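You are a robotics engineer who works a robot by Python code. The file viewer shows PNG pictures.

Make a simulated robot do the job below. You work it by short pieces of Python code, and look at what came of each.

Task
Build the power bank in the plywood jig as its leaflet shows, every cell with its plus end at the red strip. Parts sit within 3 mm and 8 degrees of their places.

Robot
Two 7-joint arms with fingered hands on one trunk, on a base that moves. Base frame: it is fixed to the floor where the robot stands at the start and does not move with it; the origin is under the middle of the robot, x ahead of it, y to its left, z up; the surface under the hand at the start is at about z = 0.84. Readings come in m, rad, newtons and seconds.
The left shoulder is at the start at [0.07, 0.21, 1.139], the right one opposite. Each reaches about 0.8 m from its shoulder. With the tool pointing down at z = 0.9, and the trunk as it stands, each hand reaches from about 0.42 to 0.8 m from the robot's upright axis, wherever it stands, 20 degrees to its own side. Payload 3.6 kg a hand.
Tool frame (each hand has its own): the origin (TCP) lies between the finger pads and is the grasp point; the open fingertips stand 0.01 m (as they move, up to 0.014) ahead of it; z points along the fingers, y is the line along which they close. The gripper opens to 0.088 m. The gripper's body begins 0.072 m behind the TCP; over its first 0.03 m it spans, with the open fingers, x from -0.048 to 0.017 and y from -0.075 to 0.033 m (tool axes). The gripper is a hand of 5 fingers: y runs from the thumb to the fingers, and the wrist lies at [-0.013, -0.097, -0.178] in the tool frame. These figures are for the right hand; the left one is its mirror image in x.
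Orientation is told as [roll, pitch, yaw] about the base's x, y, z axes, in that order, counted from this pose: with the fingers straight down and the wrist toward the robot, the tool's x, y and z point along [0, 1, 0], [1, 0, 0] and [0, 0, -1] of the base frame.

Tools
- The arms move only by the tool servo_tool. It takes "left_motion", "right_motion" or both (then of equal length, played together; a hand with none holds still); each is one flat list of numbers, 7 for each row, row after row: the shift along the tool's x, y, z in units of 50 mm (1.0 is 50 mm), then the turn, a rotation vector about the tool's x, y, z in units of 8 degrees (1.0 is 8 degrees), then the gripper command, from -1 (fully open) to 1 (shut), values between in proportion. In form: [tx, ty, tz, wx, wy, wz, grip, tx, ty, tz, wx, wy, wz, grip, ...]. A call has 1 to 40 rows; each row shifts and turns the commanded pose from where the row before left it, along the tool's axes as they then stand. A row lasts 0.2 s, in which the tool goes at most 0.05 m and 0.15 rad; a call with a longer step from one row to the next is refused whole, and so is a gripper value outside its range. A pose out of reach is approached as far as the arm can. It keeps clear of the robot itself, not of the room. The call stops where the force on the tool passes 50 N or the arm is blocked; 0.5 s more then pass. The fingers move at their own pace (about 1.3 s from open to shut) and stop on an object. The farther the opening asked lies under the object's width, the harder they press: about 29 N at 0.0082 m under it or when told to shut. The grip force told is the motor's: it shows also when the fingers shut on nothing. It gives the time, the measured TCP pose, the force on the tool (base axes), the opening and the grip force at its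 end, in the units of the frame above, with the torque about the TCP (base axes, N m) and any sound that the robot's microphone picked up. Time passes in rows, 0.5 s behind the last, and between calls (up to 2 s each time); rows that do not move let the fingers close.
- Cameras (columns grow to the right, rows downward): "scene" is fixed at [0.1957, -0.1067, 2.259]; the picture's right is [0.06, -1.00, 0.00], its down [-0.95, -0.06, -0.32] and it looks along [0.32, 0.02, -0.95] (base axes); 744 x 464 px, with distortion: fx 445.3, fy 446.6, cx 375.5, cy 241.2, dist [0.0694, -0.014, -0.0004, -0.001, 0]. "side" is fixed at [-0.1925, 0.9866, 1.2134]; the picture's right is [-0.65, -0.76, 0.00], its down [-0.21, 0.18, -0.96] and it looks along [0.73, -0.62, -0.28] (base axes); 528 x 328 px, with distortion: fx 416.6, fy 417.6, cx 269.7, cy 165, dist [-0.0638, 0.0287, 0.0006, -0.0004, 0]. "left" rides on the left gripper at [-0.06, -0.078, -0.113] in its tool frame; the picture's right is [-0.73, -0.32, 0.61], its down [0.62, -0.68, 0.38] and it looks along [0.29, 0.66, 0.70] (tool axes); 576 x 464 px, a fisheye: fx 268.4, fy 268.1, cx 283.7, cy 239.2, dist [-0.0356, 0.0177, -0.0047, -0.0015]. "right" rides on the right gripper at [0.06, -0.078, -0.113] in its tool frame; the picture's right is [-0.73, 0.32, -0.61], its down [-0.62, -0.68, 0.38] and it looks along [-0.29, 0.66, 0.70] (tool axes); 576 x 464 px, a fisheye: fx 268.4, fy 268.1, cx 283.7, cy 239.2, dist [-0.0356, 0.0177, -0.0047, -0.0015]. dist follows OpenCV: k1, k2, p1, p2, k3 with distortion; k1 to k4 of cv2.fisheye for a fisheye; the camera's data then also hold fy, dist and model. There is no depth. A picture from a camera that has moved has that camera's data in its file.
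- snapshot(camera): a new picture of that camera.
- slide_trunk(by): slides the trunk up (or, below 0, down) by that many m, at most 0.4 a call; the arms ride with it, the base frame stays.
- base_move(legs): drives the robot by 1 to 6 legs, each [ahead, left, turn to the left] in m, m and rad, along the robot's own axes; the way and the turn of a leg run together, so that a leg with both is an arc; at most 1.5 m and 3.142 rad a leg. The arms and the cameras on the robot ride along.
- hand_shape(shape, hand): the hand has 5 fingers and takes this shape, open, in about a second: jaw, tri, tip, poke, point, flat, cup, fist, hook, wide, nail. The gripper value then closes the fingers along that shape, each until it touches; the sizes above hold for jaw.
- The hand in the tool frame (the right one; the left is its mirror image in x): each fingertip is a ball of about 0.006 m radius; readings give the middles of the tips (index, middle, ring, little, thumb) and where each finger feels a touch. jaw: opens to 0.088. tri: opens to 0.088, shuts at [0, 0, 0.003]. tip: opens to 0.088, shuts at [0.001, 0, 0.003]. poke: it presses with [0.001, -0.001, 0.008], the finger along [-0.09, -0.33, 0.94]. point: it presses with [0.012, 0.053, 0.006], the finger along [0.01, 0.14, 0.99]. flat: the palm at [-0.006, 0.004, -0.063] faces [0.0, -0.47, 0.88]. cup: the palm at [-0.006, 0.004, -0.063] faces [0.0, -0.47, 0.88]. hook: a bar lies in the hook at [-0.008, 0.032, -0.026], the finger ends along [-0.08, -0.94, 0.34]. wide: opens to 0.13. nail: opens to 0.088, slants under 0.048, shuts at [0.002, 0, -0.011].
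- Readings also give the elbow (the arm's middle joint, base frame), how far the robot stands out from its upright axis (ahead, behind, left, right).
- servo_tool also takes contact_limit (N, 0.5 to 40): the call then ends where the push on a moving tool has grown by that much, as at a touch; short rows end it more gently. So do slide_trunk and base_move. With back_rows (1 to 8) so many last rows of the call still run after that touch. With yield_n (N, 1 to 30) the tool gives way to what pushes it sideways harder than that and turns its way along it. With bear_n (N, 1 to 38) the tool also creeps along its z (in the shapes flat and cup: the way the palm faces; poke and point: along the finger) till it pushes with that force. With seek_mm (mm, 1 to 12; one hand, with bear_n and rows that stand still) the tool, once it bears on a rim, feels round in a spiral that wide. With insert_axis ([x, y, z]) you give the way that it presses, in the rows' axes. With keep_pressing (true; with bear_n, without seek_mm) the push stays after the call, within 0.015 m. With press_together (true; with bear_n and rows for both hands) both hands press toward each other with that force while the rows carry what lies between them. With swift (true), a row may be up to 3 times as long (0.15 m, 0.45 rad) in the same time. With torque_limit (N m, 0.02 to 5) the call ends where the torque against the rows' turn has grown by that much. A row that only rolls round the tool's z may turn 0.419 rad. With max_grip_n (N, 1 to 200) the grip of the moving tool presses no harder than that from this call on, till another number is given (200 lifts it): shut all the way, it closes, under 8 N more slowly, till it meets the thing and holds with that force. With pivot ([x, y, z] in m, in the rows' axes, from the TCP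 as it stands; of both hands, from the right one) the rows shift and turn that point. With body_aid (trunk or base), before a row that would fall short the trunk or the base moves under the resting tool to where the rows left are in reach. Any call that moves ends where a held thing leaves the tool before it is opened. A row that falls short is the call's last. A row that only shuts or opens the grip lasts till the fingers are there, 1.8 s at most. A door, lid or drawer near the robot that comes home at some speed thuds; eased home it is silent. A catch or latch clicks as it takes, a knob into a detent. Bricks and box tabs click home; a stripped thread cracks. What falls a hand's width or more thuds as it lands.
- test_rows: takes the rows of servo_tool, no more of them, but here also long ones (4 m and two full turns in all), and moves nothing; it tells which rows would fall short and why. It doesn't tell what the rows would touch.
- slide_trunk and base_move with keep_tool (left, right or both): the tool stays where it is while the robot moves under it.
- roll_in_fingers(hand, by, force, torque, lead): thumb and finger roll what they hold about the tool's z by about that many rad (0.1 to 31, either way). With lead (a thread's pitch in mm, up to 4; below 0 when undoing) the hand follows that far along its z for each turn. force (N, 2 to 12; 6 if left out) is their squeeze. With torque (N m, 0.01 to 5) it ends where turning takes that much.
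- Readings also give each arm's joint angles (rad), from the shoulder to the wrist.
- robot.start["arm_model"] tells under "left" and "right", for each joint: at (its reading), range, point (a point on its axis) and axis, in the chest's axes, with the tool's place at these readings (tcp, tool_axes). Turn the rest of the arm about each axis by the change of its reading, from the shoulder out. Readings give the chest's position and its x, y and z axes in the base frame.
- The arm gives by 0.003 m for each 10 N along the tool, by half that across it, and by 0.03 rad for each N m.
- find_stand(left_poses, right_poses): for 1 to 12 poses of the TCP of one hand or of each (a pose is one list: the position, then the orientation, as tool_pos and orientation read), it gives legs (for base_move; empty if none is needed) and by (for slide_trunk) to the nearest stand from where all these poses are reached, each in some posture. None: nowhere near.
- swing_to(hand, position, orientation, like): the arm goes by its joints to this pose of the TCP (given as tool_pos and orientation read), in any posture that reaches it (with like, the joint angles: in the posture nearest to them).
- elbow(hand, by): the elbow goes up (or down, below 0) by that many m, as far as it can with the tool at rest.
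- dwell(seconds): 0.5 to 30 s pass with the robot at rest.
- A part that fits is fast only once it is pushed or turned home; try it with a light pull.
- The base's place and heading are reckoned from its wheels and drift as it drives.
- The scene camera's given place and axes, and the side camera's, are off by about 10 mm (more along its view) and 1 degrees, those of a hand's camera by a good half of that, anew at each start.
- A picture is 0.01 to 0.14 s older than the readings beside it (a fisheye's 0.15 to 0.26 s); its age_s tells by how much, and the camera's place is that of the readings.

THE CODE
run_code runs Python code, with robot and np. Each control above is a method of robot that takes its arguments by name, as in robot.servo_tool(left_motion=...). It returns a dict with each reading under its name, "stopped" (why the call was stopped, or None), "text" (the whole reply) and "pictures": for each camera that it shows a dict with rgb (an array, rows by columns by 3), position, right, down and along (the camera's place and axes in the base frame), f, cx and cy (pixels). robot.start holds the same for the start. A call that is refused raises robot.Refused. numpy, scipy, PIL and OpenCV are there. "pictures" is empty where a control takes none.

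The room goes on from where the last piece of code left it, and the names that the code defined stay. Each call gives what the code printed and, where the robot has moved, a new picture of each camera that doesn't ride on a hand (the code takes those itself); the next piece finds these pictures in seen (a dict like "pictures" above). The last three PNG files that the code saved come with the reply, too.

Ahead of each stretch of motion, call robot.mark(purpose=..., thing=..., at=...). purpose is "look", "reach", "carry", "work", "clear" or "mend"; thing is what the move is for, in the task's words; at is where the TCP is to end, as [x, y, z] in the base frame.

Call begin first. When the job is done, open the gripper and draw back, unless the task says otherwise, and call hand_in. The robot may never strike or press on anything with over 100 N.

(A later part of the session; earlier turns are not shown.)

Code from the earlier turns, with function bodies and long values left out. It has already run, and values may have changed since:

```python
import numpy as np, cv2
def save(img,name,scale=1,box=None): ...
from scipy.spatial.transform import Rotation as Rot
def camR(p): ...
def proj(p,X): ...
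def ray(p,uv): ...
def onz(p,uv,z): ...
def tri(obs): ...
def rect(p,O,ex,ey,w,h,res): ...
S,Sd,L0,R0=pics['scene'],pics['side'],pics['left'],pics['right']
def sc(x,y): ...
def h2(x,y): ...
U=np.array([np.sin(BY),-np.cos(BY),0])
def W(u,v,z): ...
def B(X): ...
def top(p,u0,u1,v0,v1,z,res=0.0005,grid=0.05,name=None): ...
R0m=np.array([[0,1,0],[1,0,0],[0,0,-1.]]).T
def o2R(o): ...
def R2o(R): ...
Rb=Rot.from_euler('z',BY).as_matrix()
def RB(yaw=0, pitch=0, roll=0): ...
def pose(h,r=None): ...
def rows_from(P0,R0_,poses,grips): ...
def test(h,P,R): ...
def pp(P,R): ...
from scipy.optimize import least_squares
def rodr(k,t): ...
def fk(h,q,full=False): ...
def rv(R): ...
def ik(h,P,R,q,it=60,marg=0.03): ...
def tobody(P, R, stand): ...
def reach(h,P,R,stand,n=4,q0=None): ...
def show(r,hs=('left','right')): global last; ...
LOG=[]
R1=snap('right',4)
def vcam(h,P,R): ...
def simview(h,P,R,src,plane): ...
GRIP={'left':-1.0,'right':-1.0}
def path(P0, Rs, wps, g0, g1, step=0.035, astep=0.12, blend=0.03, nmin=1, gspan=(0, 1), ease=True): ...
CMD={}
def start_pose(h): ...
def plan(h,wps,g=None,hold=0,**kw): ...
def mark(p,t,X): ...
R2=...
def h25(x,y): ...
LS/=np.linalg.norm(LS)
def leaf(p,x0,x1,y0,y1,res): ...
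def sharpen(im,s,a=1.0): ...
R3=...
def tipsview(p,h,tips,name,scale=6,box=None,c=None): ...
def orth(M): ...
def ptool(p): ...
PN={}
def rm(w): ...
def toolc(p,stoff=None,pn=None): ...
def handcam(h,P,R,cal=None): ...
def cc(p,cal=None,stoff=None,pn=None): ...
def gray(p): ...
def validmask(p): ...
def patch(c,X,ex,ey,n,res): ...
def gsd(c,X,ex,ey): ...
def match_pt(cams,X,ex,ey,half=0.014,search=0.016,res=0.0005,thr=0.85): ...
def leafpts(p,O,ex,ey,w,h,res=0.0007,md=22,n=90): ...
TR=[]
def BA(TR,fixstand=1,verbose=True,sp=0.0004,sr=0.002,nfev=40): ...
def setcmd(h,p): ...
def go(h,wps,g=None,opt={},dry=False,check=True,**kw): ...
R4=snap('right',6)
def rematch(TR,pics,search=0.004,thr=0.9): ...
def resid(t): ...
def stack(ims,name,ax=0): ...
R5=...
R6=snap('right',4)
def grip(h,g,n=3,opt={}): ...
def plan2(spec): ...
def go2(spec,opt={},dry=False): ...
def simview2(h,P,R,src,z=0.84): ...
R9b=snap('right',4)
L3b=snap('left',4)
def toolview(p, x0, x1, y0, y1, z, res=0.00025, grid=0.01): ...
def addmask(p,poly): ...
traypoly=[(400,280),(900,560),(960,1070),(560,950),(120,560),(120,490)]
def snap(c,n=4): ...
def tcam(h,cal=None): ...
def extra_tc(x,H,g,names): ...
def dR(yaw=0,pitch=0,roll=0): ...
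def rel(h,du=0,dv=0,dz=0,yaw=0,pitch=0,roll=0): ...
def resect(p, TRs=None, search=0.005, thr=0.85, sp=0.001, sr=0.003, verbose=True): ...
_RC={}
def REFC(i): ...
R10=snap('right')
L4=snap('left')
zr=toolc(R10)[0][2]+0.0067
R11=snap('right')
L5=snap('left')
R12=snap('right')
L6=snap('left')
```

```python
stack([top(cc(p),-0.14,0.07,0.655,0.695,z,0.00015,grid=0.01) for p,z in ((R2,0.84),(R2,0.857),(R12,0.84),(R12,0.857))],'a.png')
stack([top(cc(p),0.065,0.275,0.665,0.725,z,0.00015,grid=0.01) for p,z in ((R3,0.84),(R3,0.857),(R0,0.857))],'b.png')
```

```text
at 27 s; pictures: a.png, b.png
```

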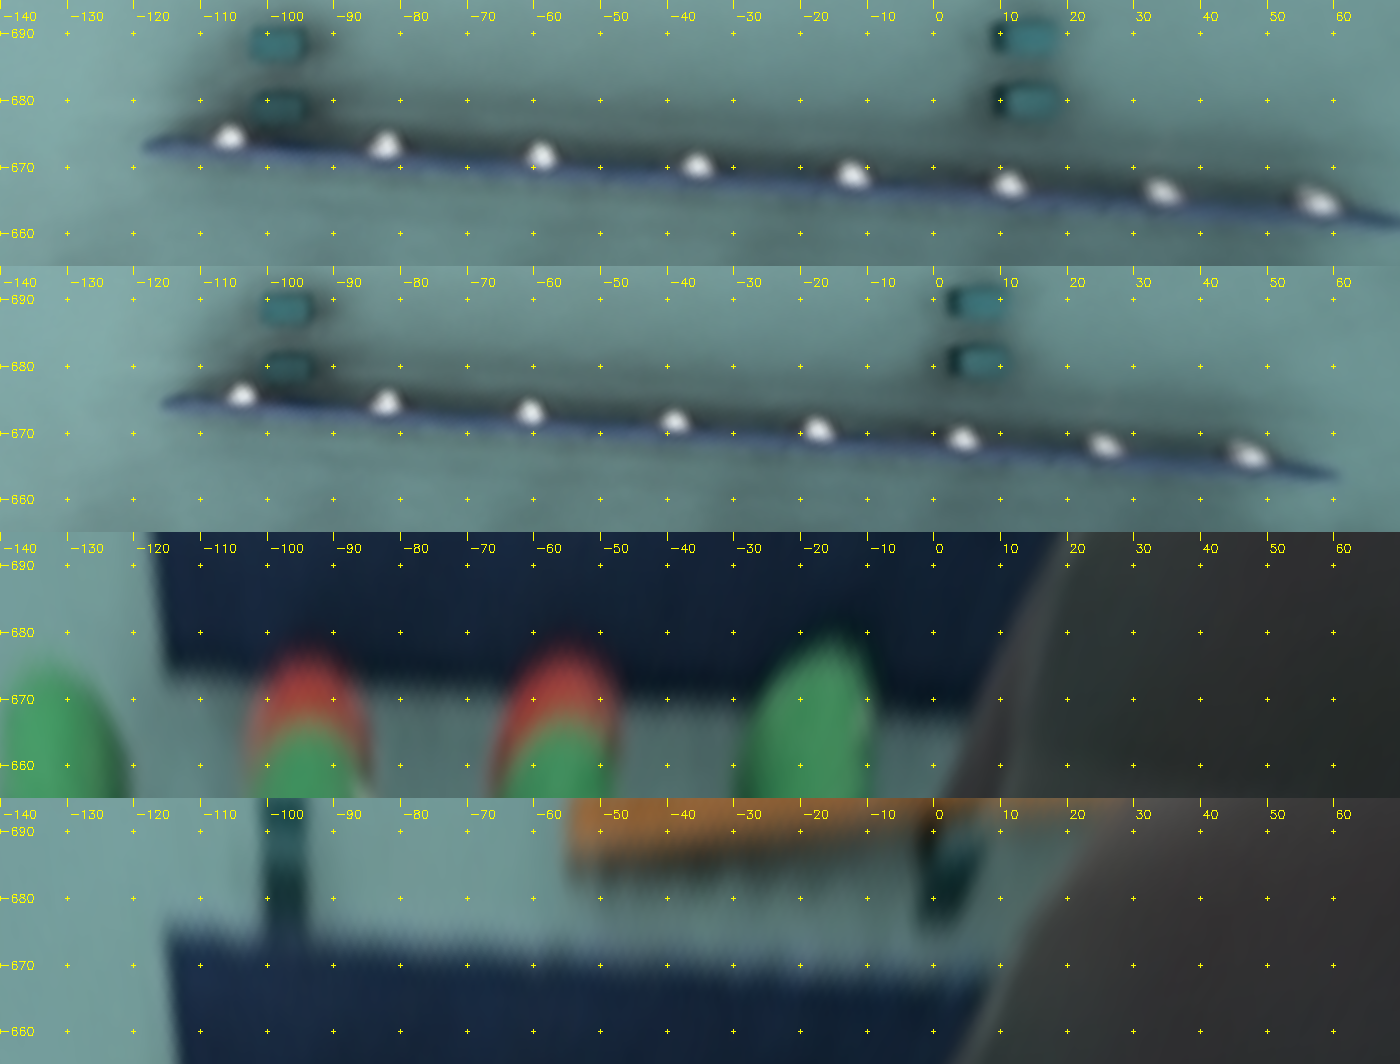

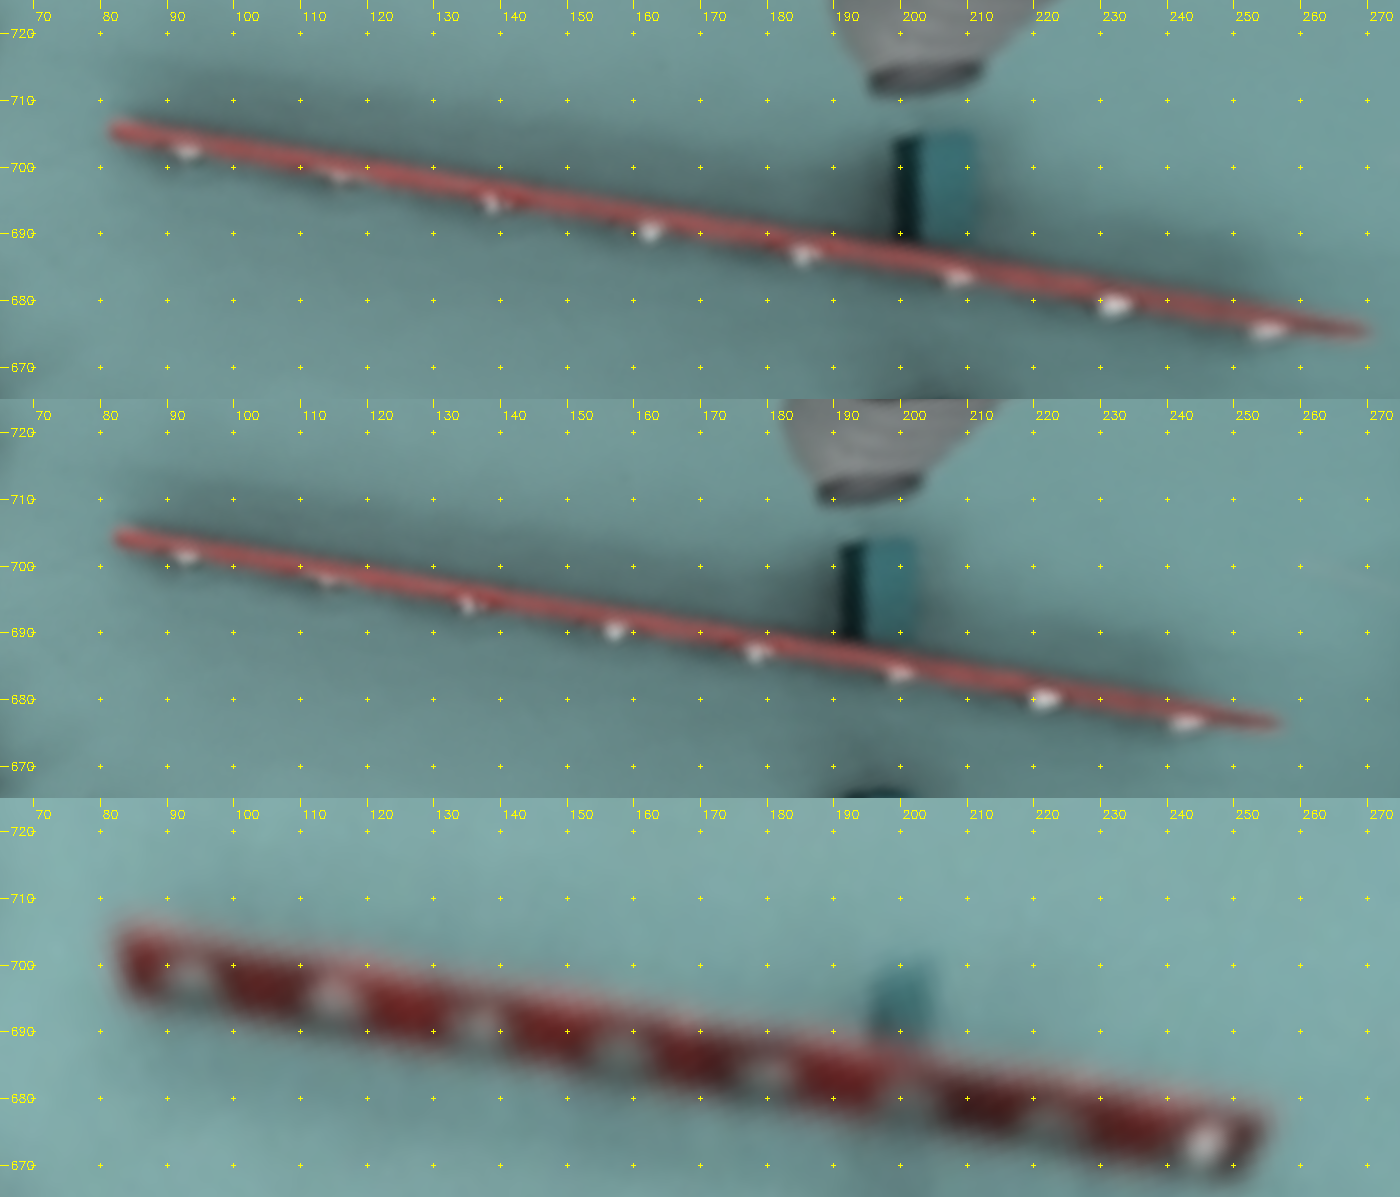

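```python
stack([top(cc(p),-0.19,0.11,0.57,0.70,0.849,0.0002,grid=0.01) for p in (R1,R2)],'a.png')
CMD['right']=toolc(R12)
r=go('right',[(W(-0.04,0.489,0.90),RB(0)),(W(-0.043,0.668,0.89),RB(-3.5)),(W(-0.043,0.67,0.857),RB(-3.5)),(W(-0.043,0.67,0.90),RB(-3.5)),(W(-0.078,0.452,0.90),RB(0.6)),(W(-0.078,0.45,0.88),RB(0.6))],dry=True)
```

```text
17 rows: every row is in reach
at 27 s; pictures: scene, side, a.png
```

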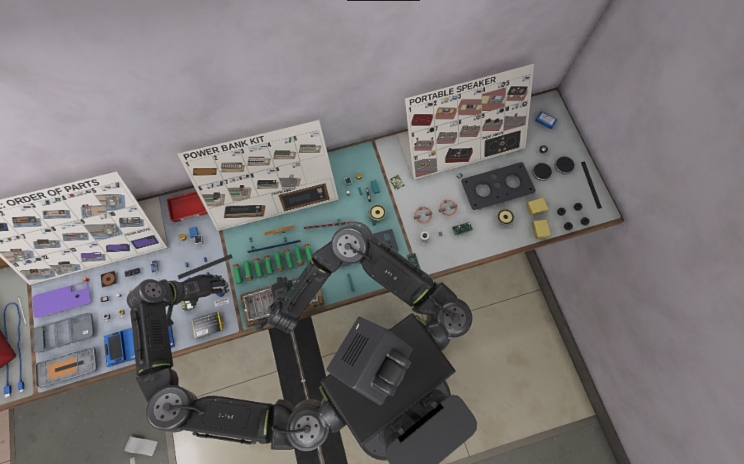

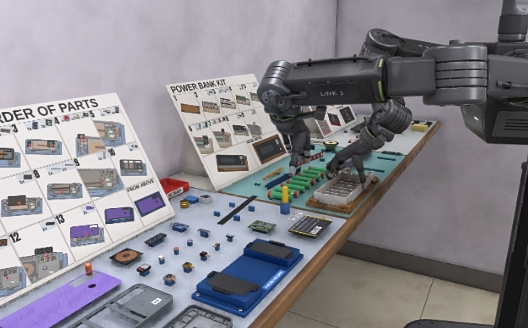

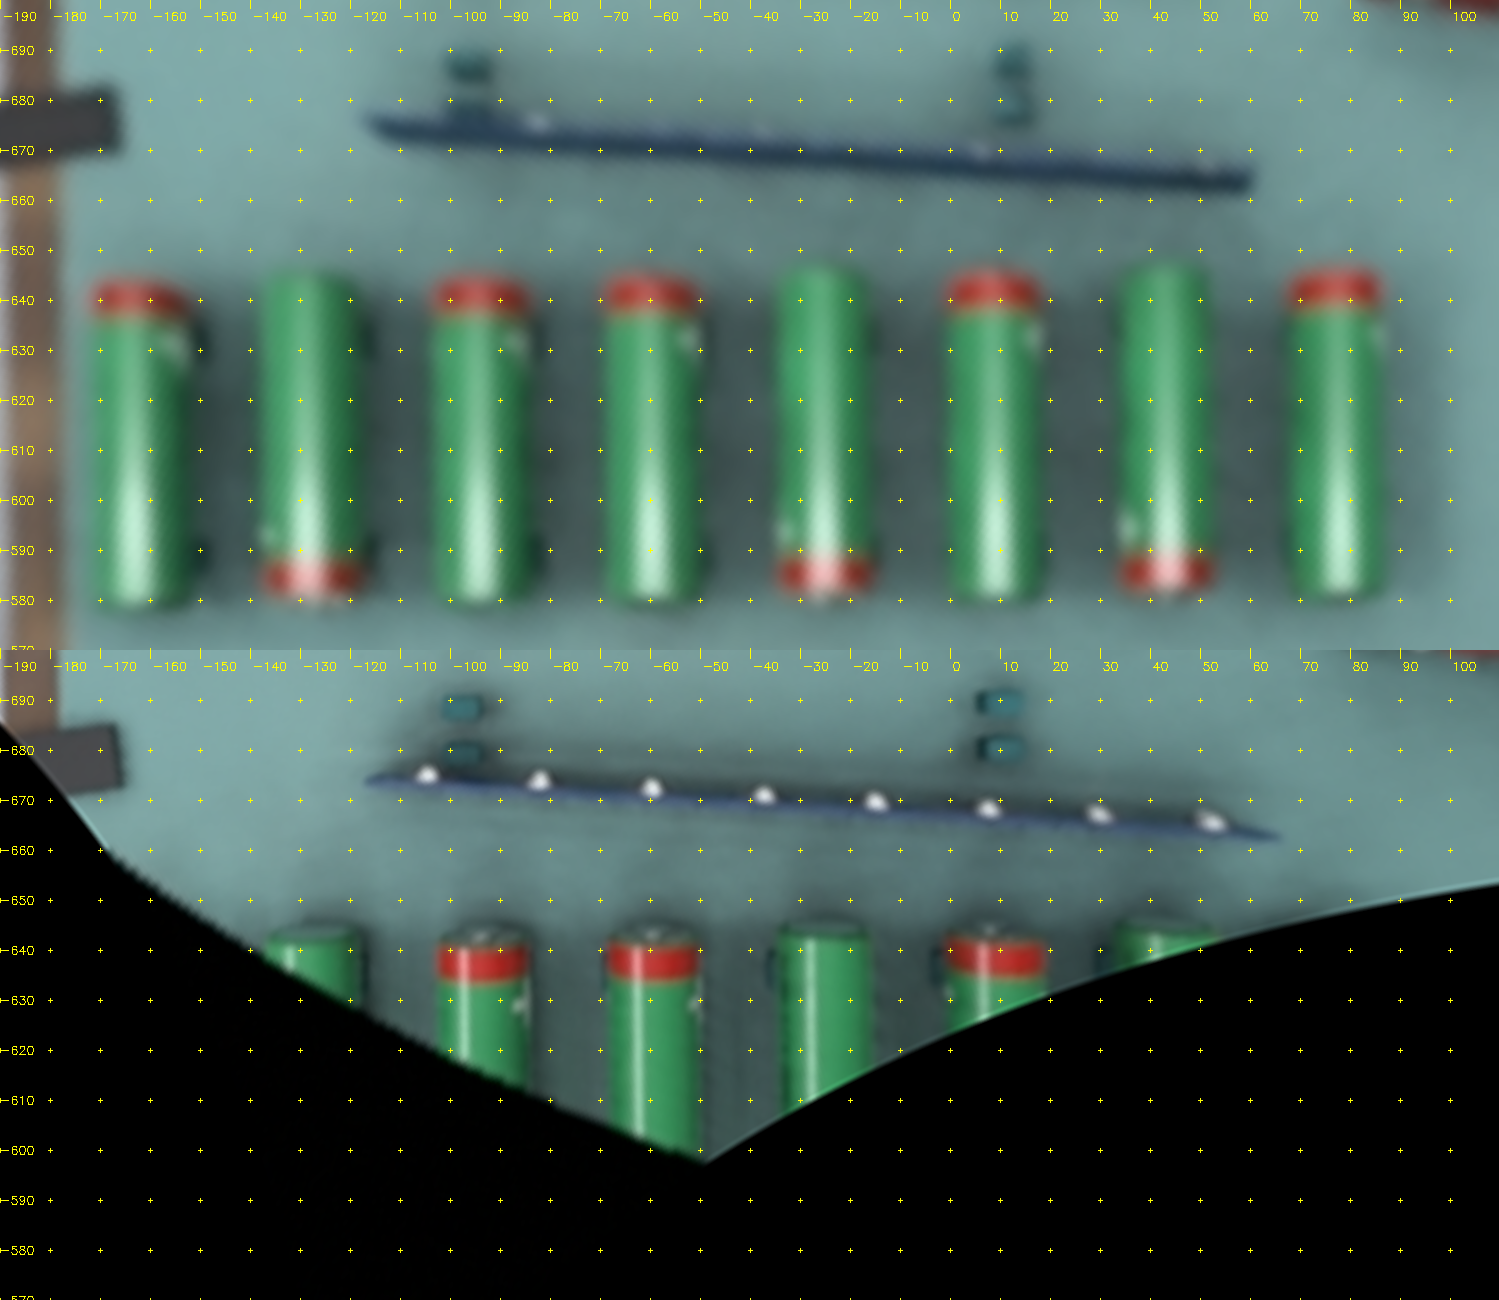

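```python
def gw(w): return 1-2*w/0.088
def shape(h,s):
    r=robot.hand_shape(shape=s,hand=h);GRIP[h]=-1.0;show(r,(h,));print('  tips',r[h+'_fingertips']);return r
mark('clear','the tray',W(-0.04,0.489,0.90))
r=shape('right','tri')
mark('reach','the blue strip',W(-0.0285,0.669,0.857))
P0=B(CMD['right'][0])
r=go('right',[(W(P0[0],P0[1],0.90),CMD['right'][1]),(W(-0.0285,0.655,0.905),RB(-3.5)),(W(-0.0285,0.669,0.876),RB(-3.5))],g=gw(0.014),gspan=(0.3,0.9),step=0.025,blend=0.02)
print(r['right_fingertips'])
R13=snap('right');L7=snap('left');resect(R13);resect(L7)
save(R13['rgb'],'a.png',2.5);save(L7['rgb'],'b.png',2.5)
```

```text
right uvz [-37.6 504.9 864.4] rpy [ 1.  -0.4  3.4] F [-2.4 35.6 -5.3] w 0.0852 gf 0.1 q [1.799, -0.197, -2.054, 1.677, 1.169, -1.393, 2.269]
{'time_s': 27.9} {'right_touch': [None, None, [-0.0244, 0.022, -0.0046], [-0.0375, 0.0217, -0.0073], [0.0048, -0.057, -0.0076]]}
  tips [[0.0071, 0.0483, 0.0015], [-0.0069, 0.0499, 0.0037], [-0.0239, 0.0257, -0.0041], [-0.0337, 0.0209, -0.0128], [0.0049, -0.0635, -0.0045]]
STOPPED stopped in row 3 (right hand): the force on the tool passed its limit at 60 N (the readings are from after the stop); the commanded pose is now the measured one
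right uvz [-39.1 505.9 880.4] rpy [ 1.2 -0.2  4.2] F [-0.1  1.2 -0.8] w 0.0816 gf 0.0 q [1.829, -0.171, -2.042, 1.679, 1.192, -1.374, 2.227]
{'time_s': 28.9, "right joints allow a turn about the tool's z of": [0.349, -1.571], 'heard': 'pop', 'stops so far': '1, the hardest at 60 N', 'stopped in row 3 (right hand)': 'the force on the tool passed its limit at 60 N (the readings are from after the stop); the commanded pose is now the measured one'} {}
  err mm [ -10.6 -163.1    4.4] deg [0.22 1.21 7.68]
[[0.0065, 0.05, 0.0017], [-0.0067, 0.0493, 0.0037], [-0.019, -0.0054, -0.055], [-0.0309, -0.0059, -0.0552], [-0.0014, -0.0448, 0.0019]]
right 29 n 101 med 0.11 corr [-2.9 -4.  -1.4] [-0.1  -0.16  0.05] sd [0.1 0.2 0.2] tool [-40.7 503.7 881.1] [ 1.16 -0.31  4.15]
left 30 n 24 med 0.22 corr [-1.5 -1.  -0.2] [ 0.09 -0.    0.08] sd [0.2 0.2 0.4] tool [-228.   531.8  955.6] [  0.23  -0.13 -79.91]
at 29 s; hardest force stop 60 N; pictures: scene, side, a.png, b.png
```

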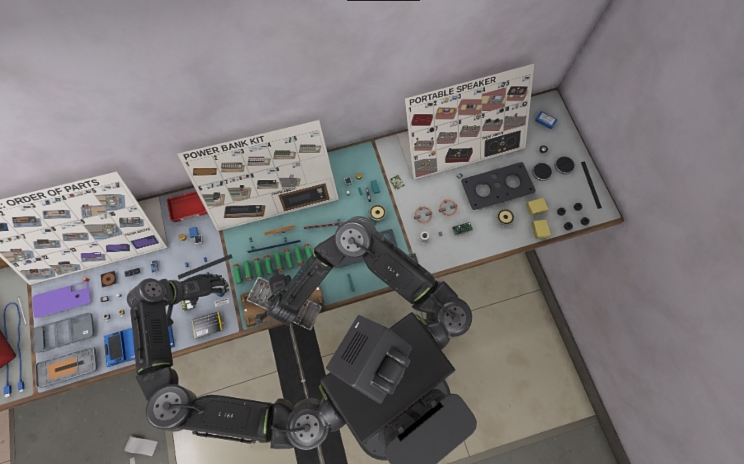

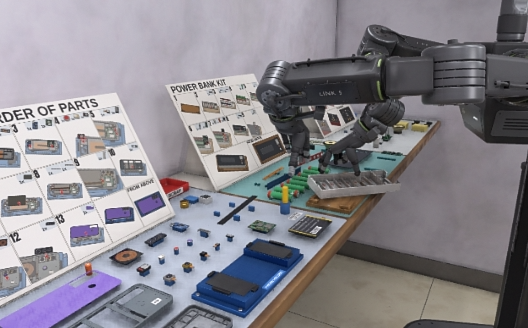

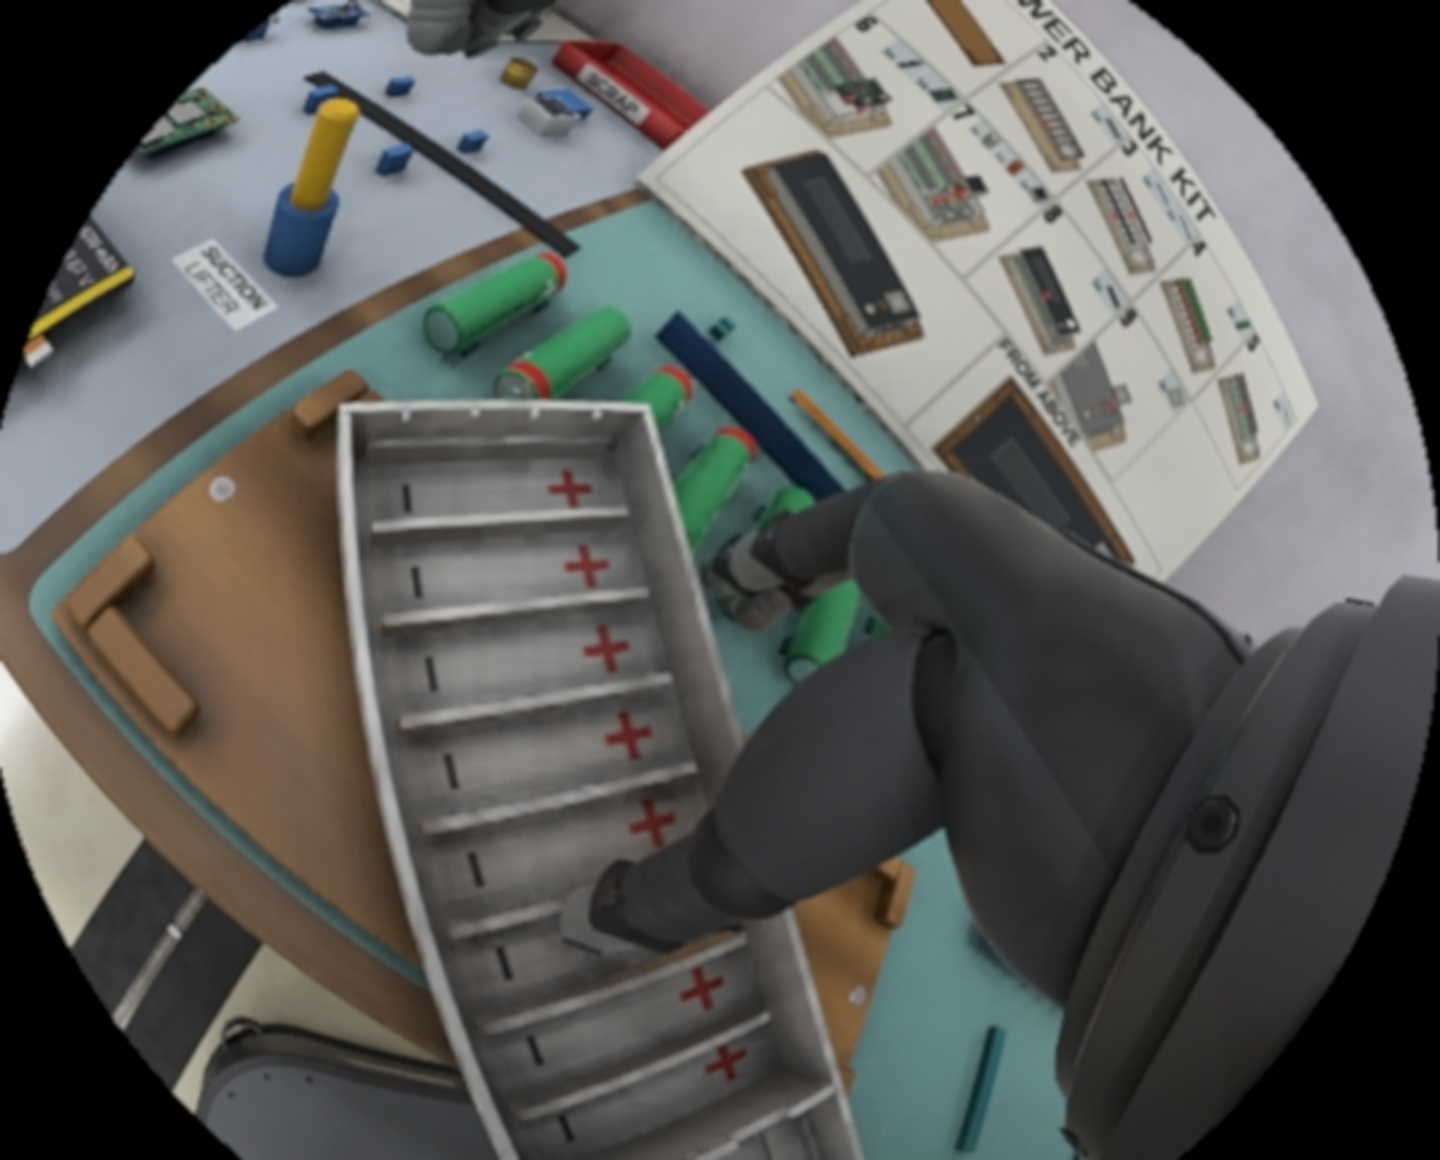

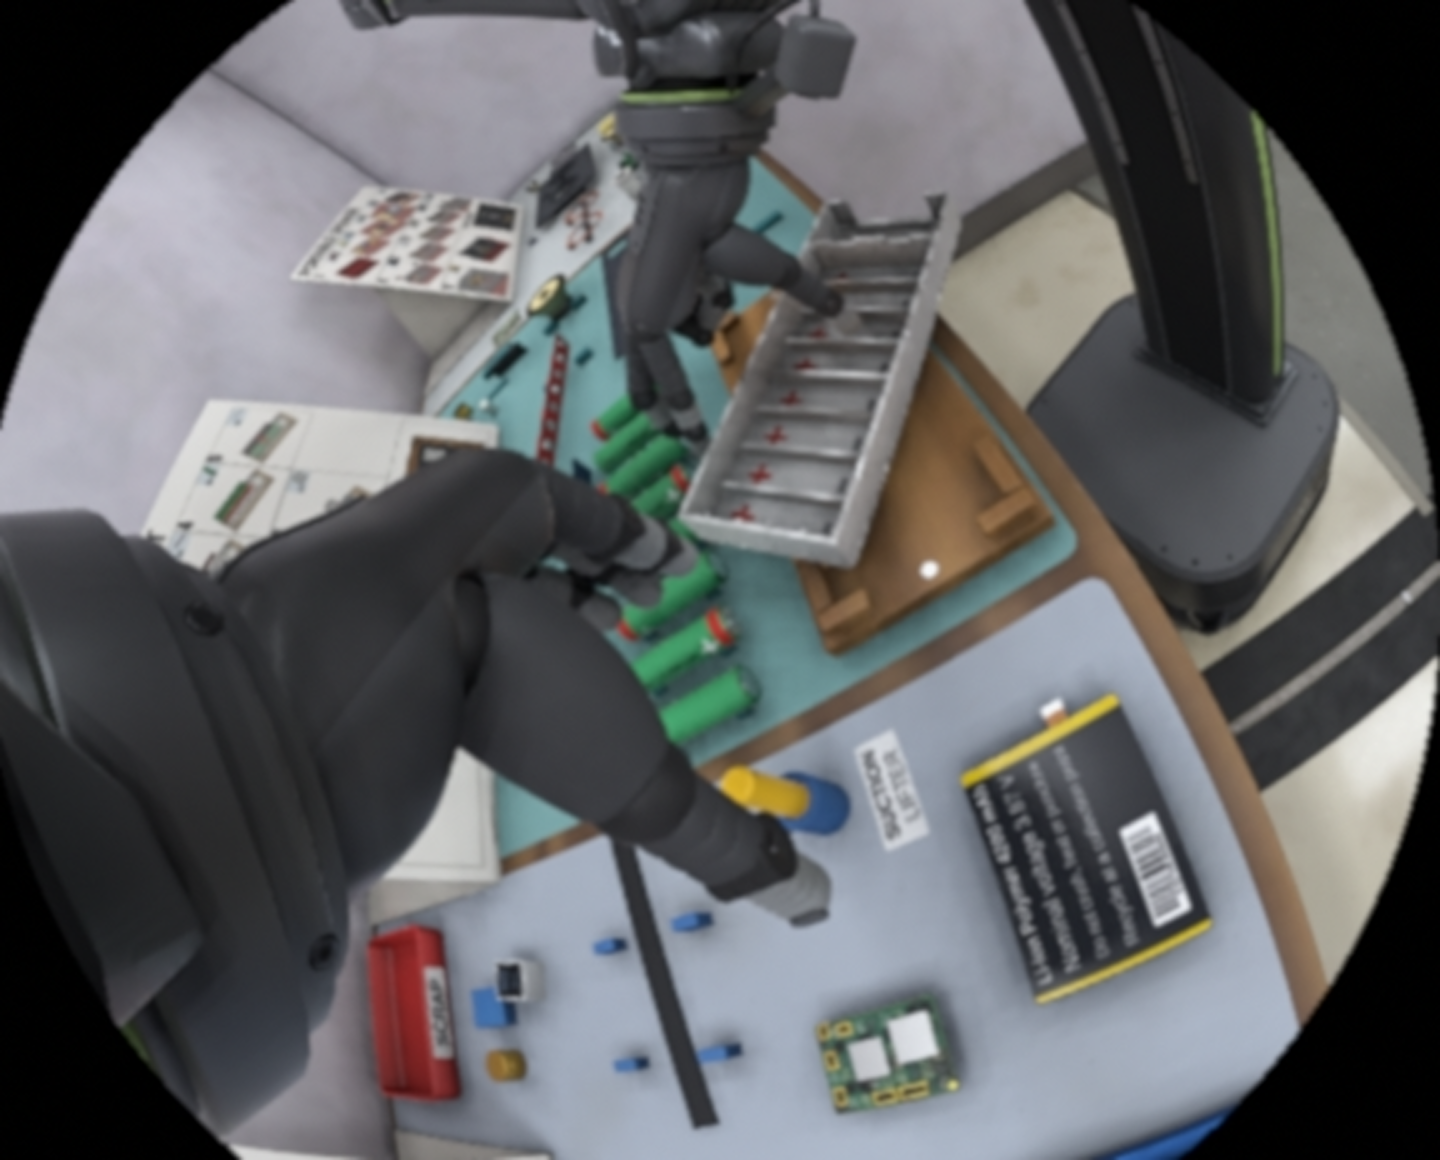

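```python
S3=snap('scene',6);Sd3=snap('side',6)
for nm,a,b in (('back-left',(650,403),(683,518)),('front-left',(339,404),(836,548))):
    X,e=tri([(cc(R13),h25(*a)),(cc(L7),h25(*b))]);print(nm,np.round(B(X)*1000,1),e)
for a,b in (((570,489),(742,514)),((586,566),(761,474)),((606,648),(776,436)),((628,735),(792,399)),((652,822),(806,363))):
    X,e=tri([(cc(R13),h25(*a)),(cc(L7),h25(*b))]);print(np.round(B(X)*1000,1),e)
save(Sd3['rgb'],'a.png',10,(290,150,420,230))
stack([top(cc(p),-0.18,0.12,0.36,0.62,0.88,0.0004,grid=0.02) for p in (R13,L7)],'b.png',1)
top(cc(S3),-0.18,0.12,0.36,0.62,0.88,0.0004,grid=0.02,name='c.png');
```

```text
back-left [-93.1 569.6 889. ] [array([-2.6,  1.3]), array([-1.7, -0.5])]
front-left [-145.5  511.6  875.7] [array([ 0., -0.]), array([ 0., -0.])]
[-91.8 549.9 866.7] [array([-0.2,  0.1]), array([-0.2, -0. ])]
[-75.  535.1 865.3] [array([-0.6,  0.4]), array([-0.4, -0. ])]
[-58.1 520.9 864.5] [array([-0.4,  0.2]), array([-0.2, -0. ])]
[-41.4 505.7 864.3] [array([-0.6,  0.4]), array([-0.3, -0. ])]
[-25.8 490.2 865.9] [array([-0.6,  0.4]), array([-0.4,  0. ])]
at 29 s; pictures: a.png, b.png, c.png
```

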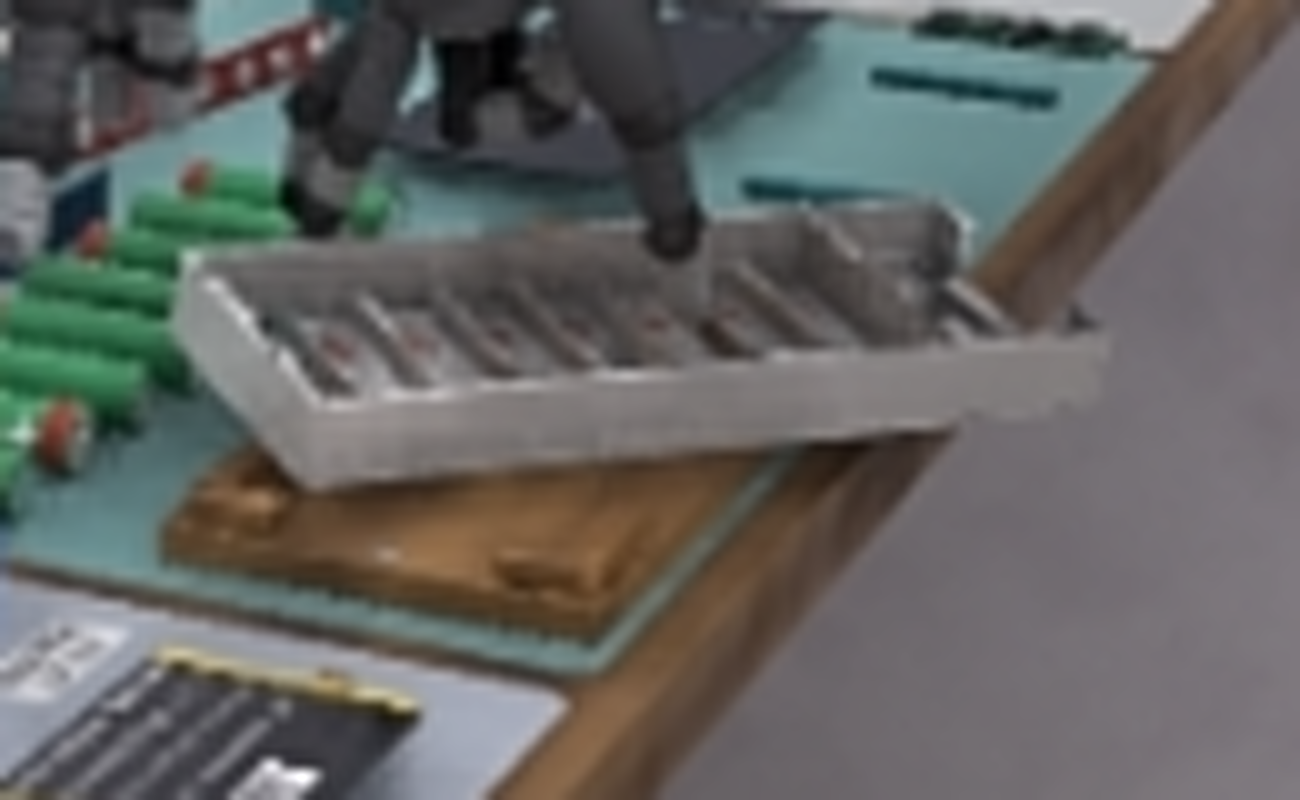

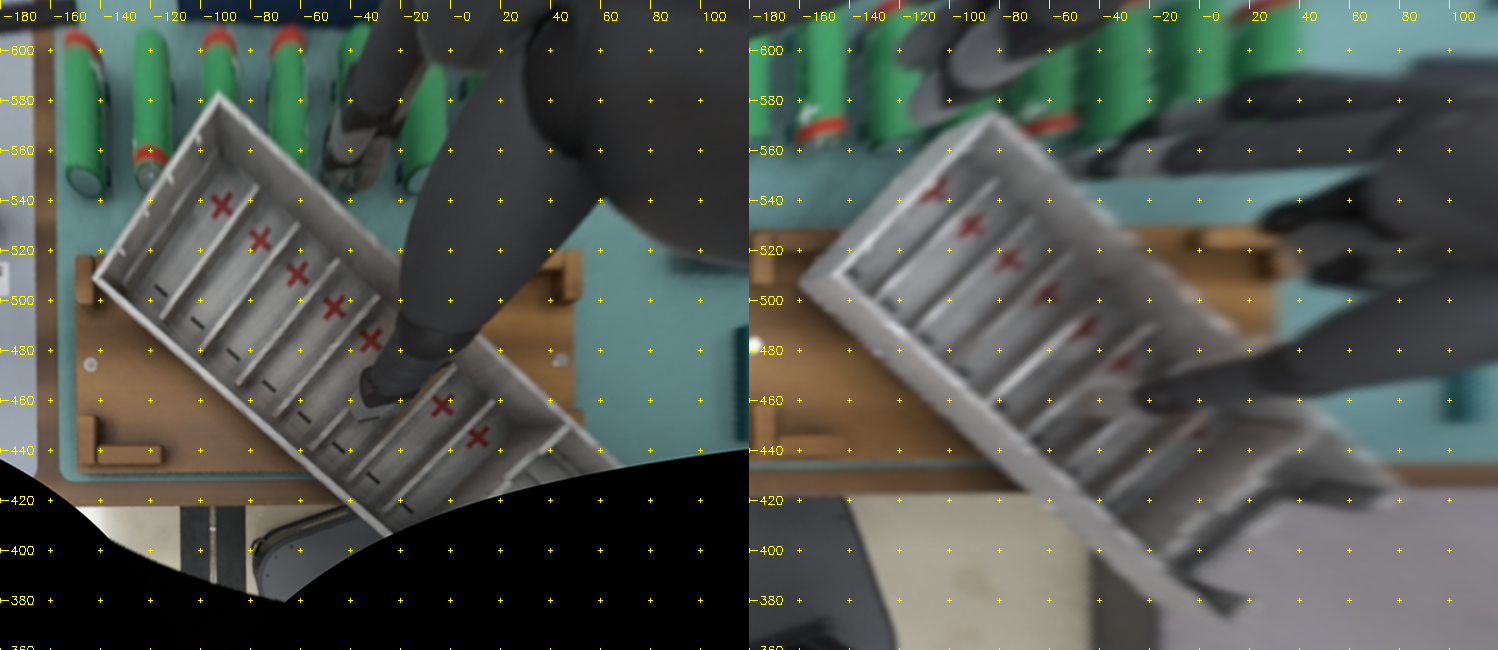

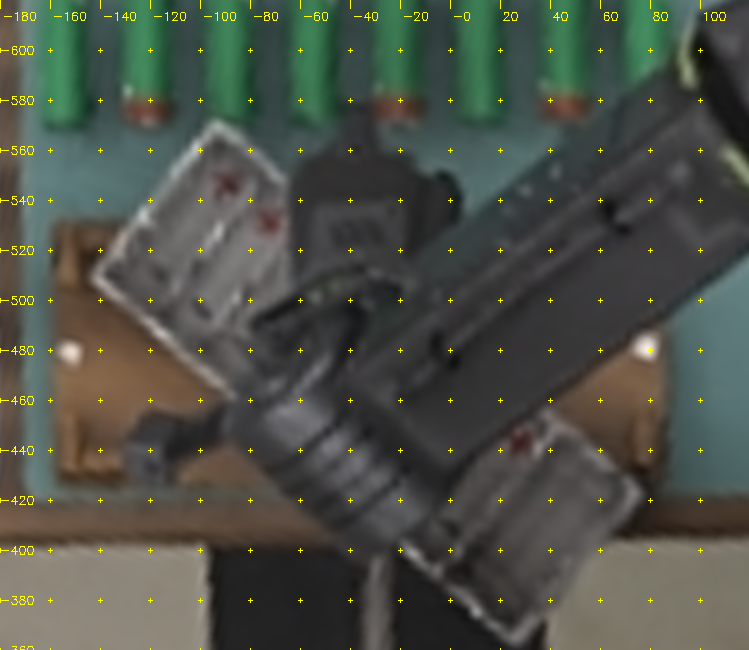

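```python
def pick(p,u0,v1,res,x,y,z):  # pixel of a point read off a top() view
    return proj(p,W(u0+x*res,v1-y*res,z))
for zz in (0.8425,0.853,0.863):
    stack([top(cc(p),0.235,0.485,0.855,0.96,zz,0.0002,grid=0.01) for p in (R4,R5,R6)],{0.8425:'a.png',0.853:'b.png',0.863:'c.png'}[zz])
```

```text
at 29 s; pictures: a.png, b.png, c.png
```

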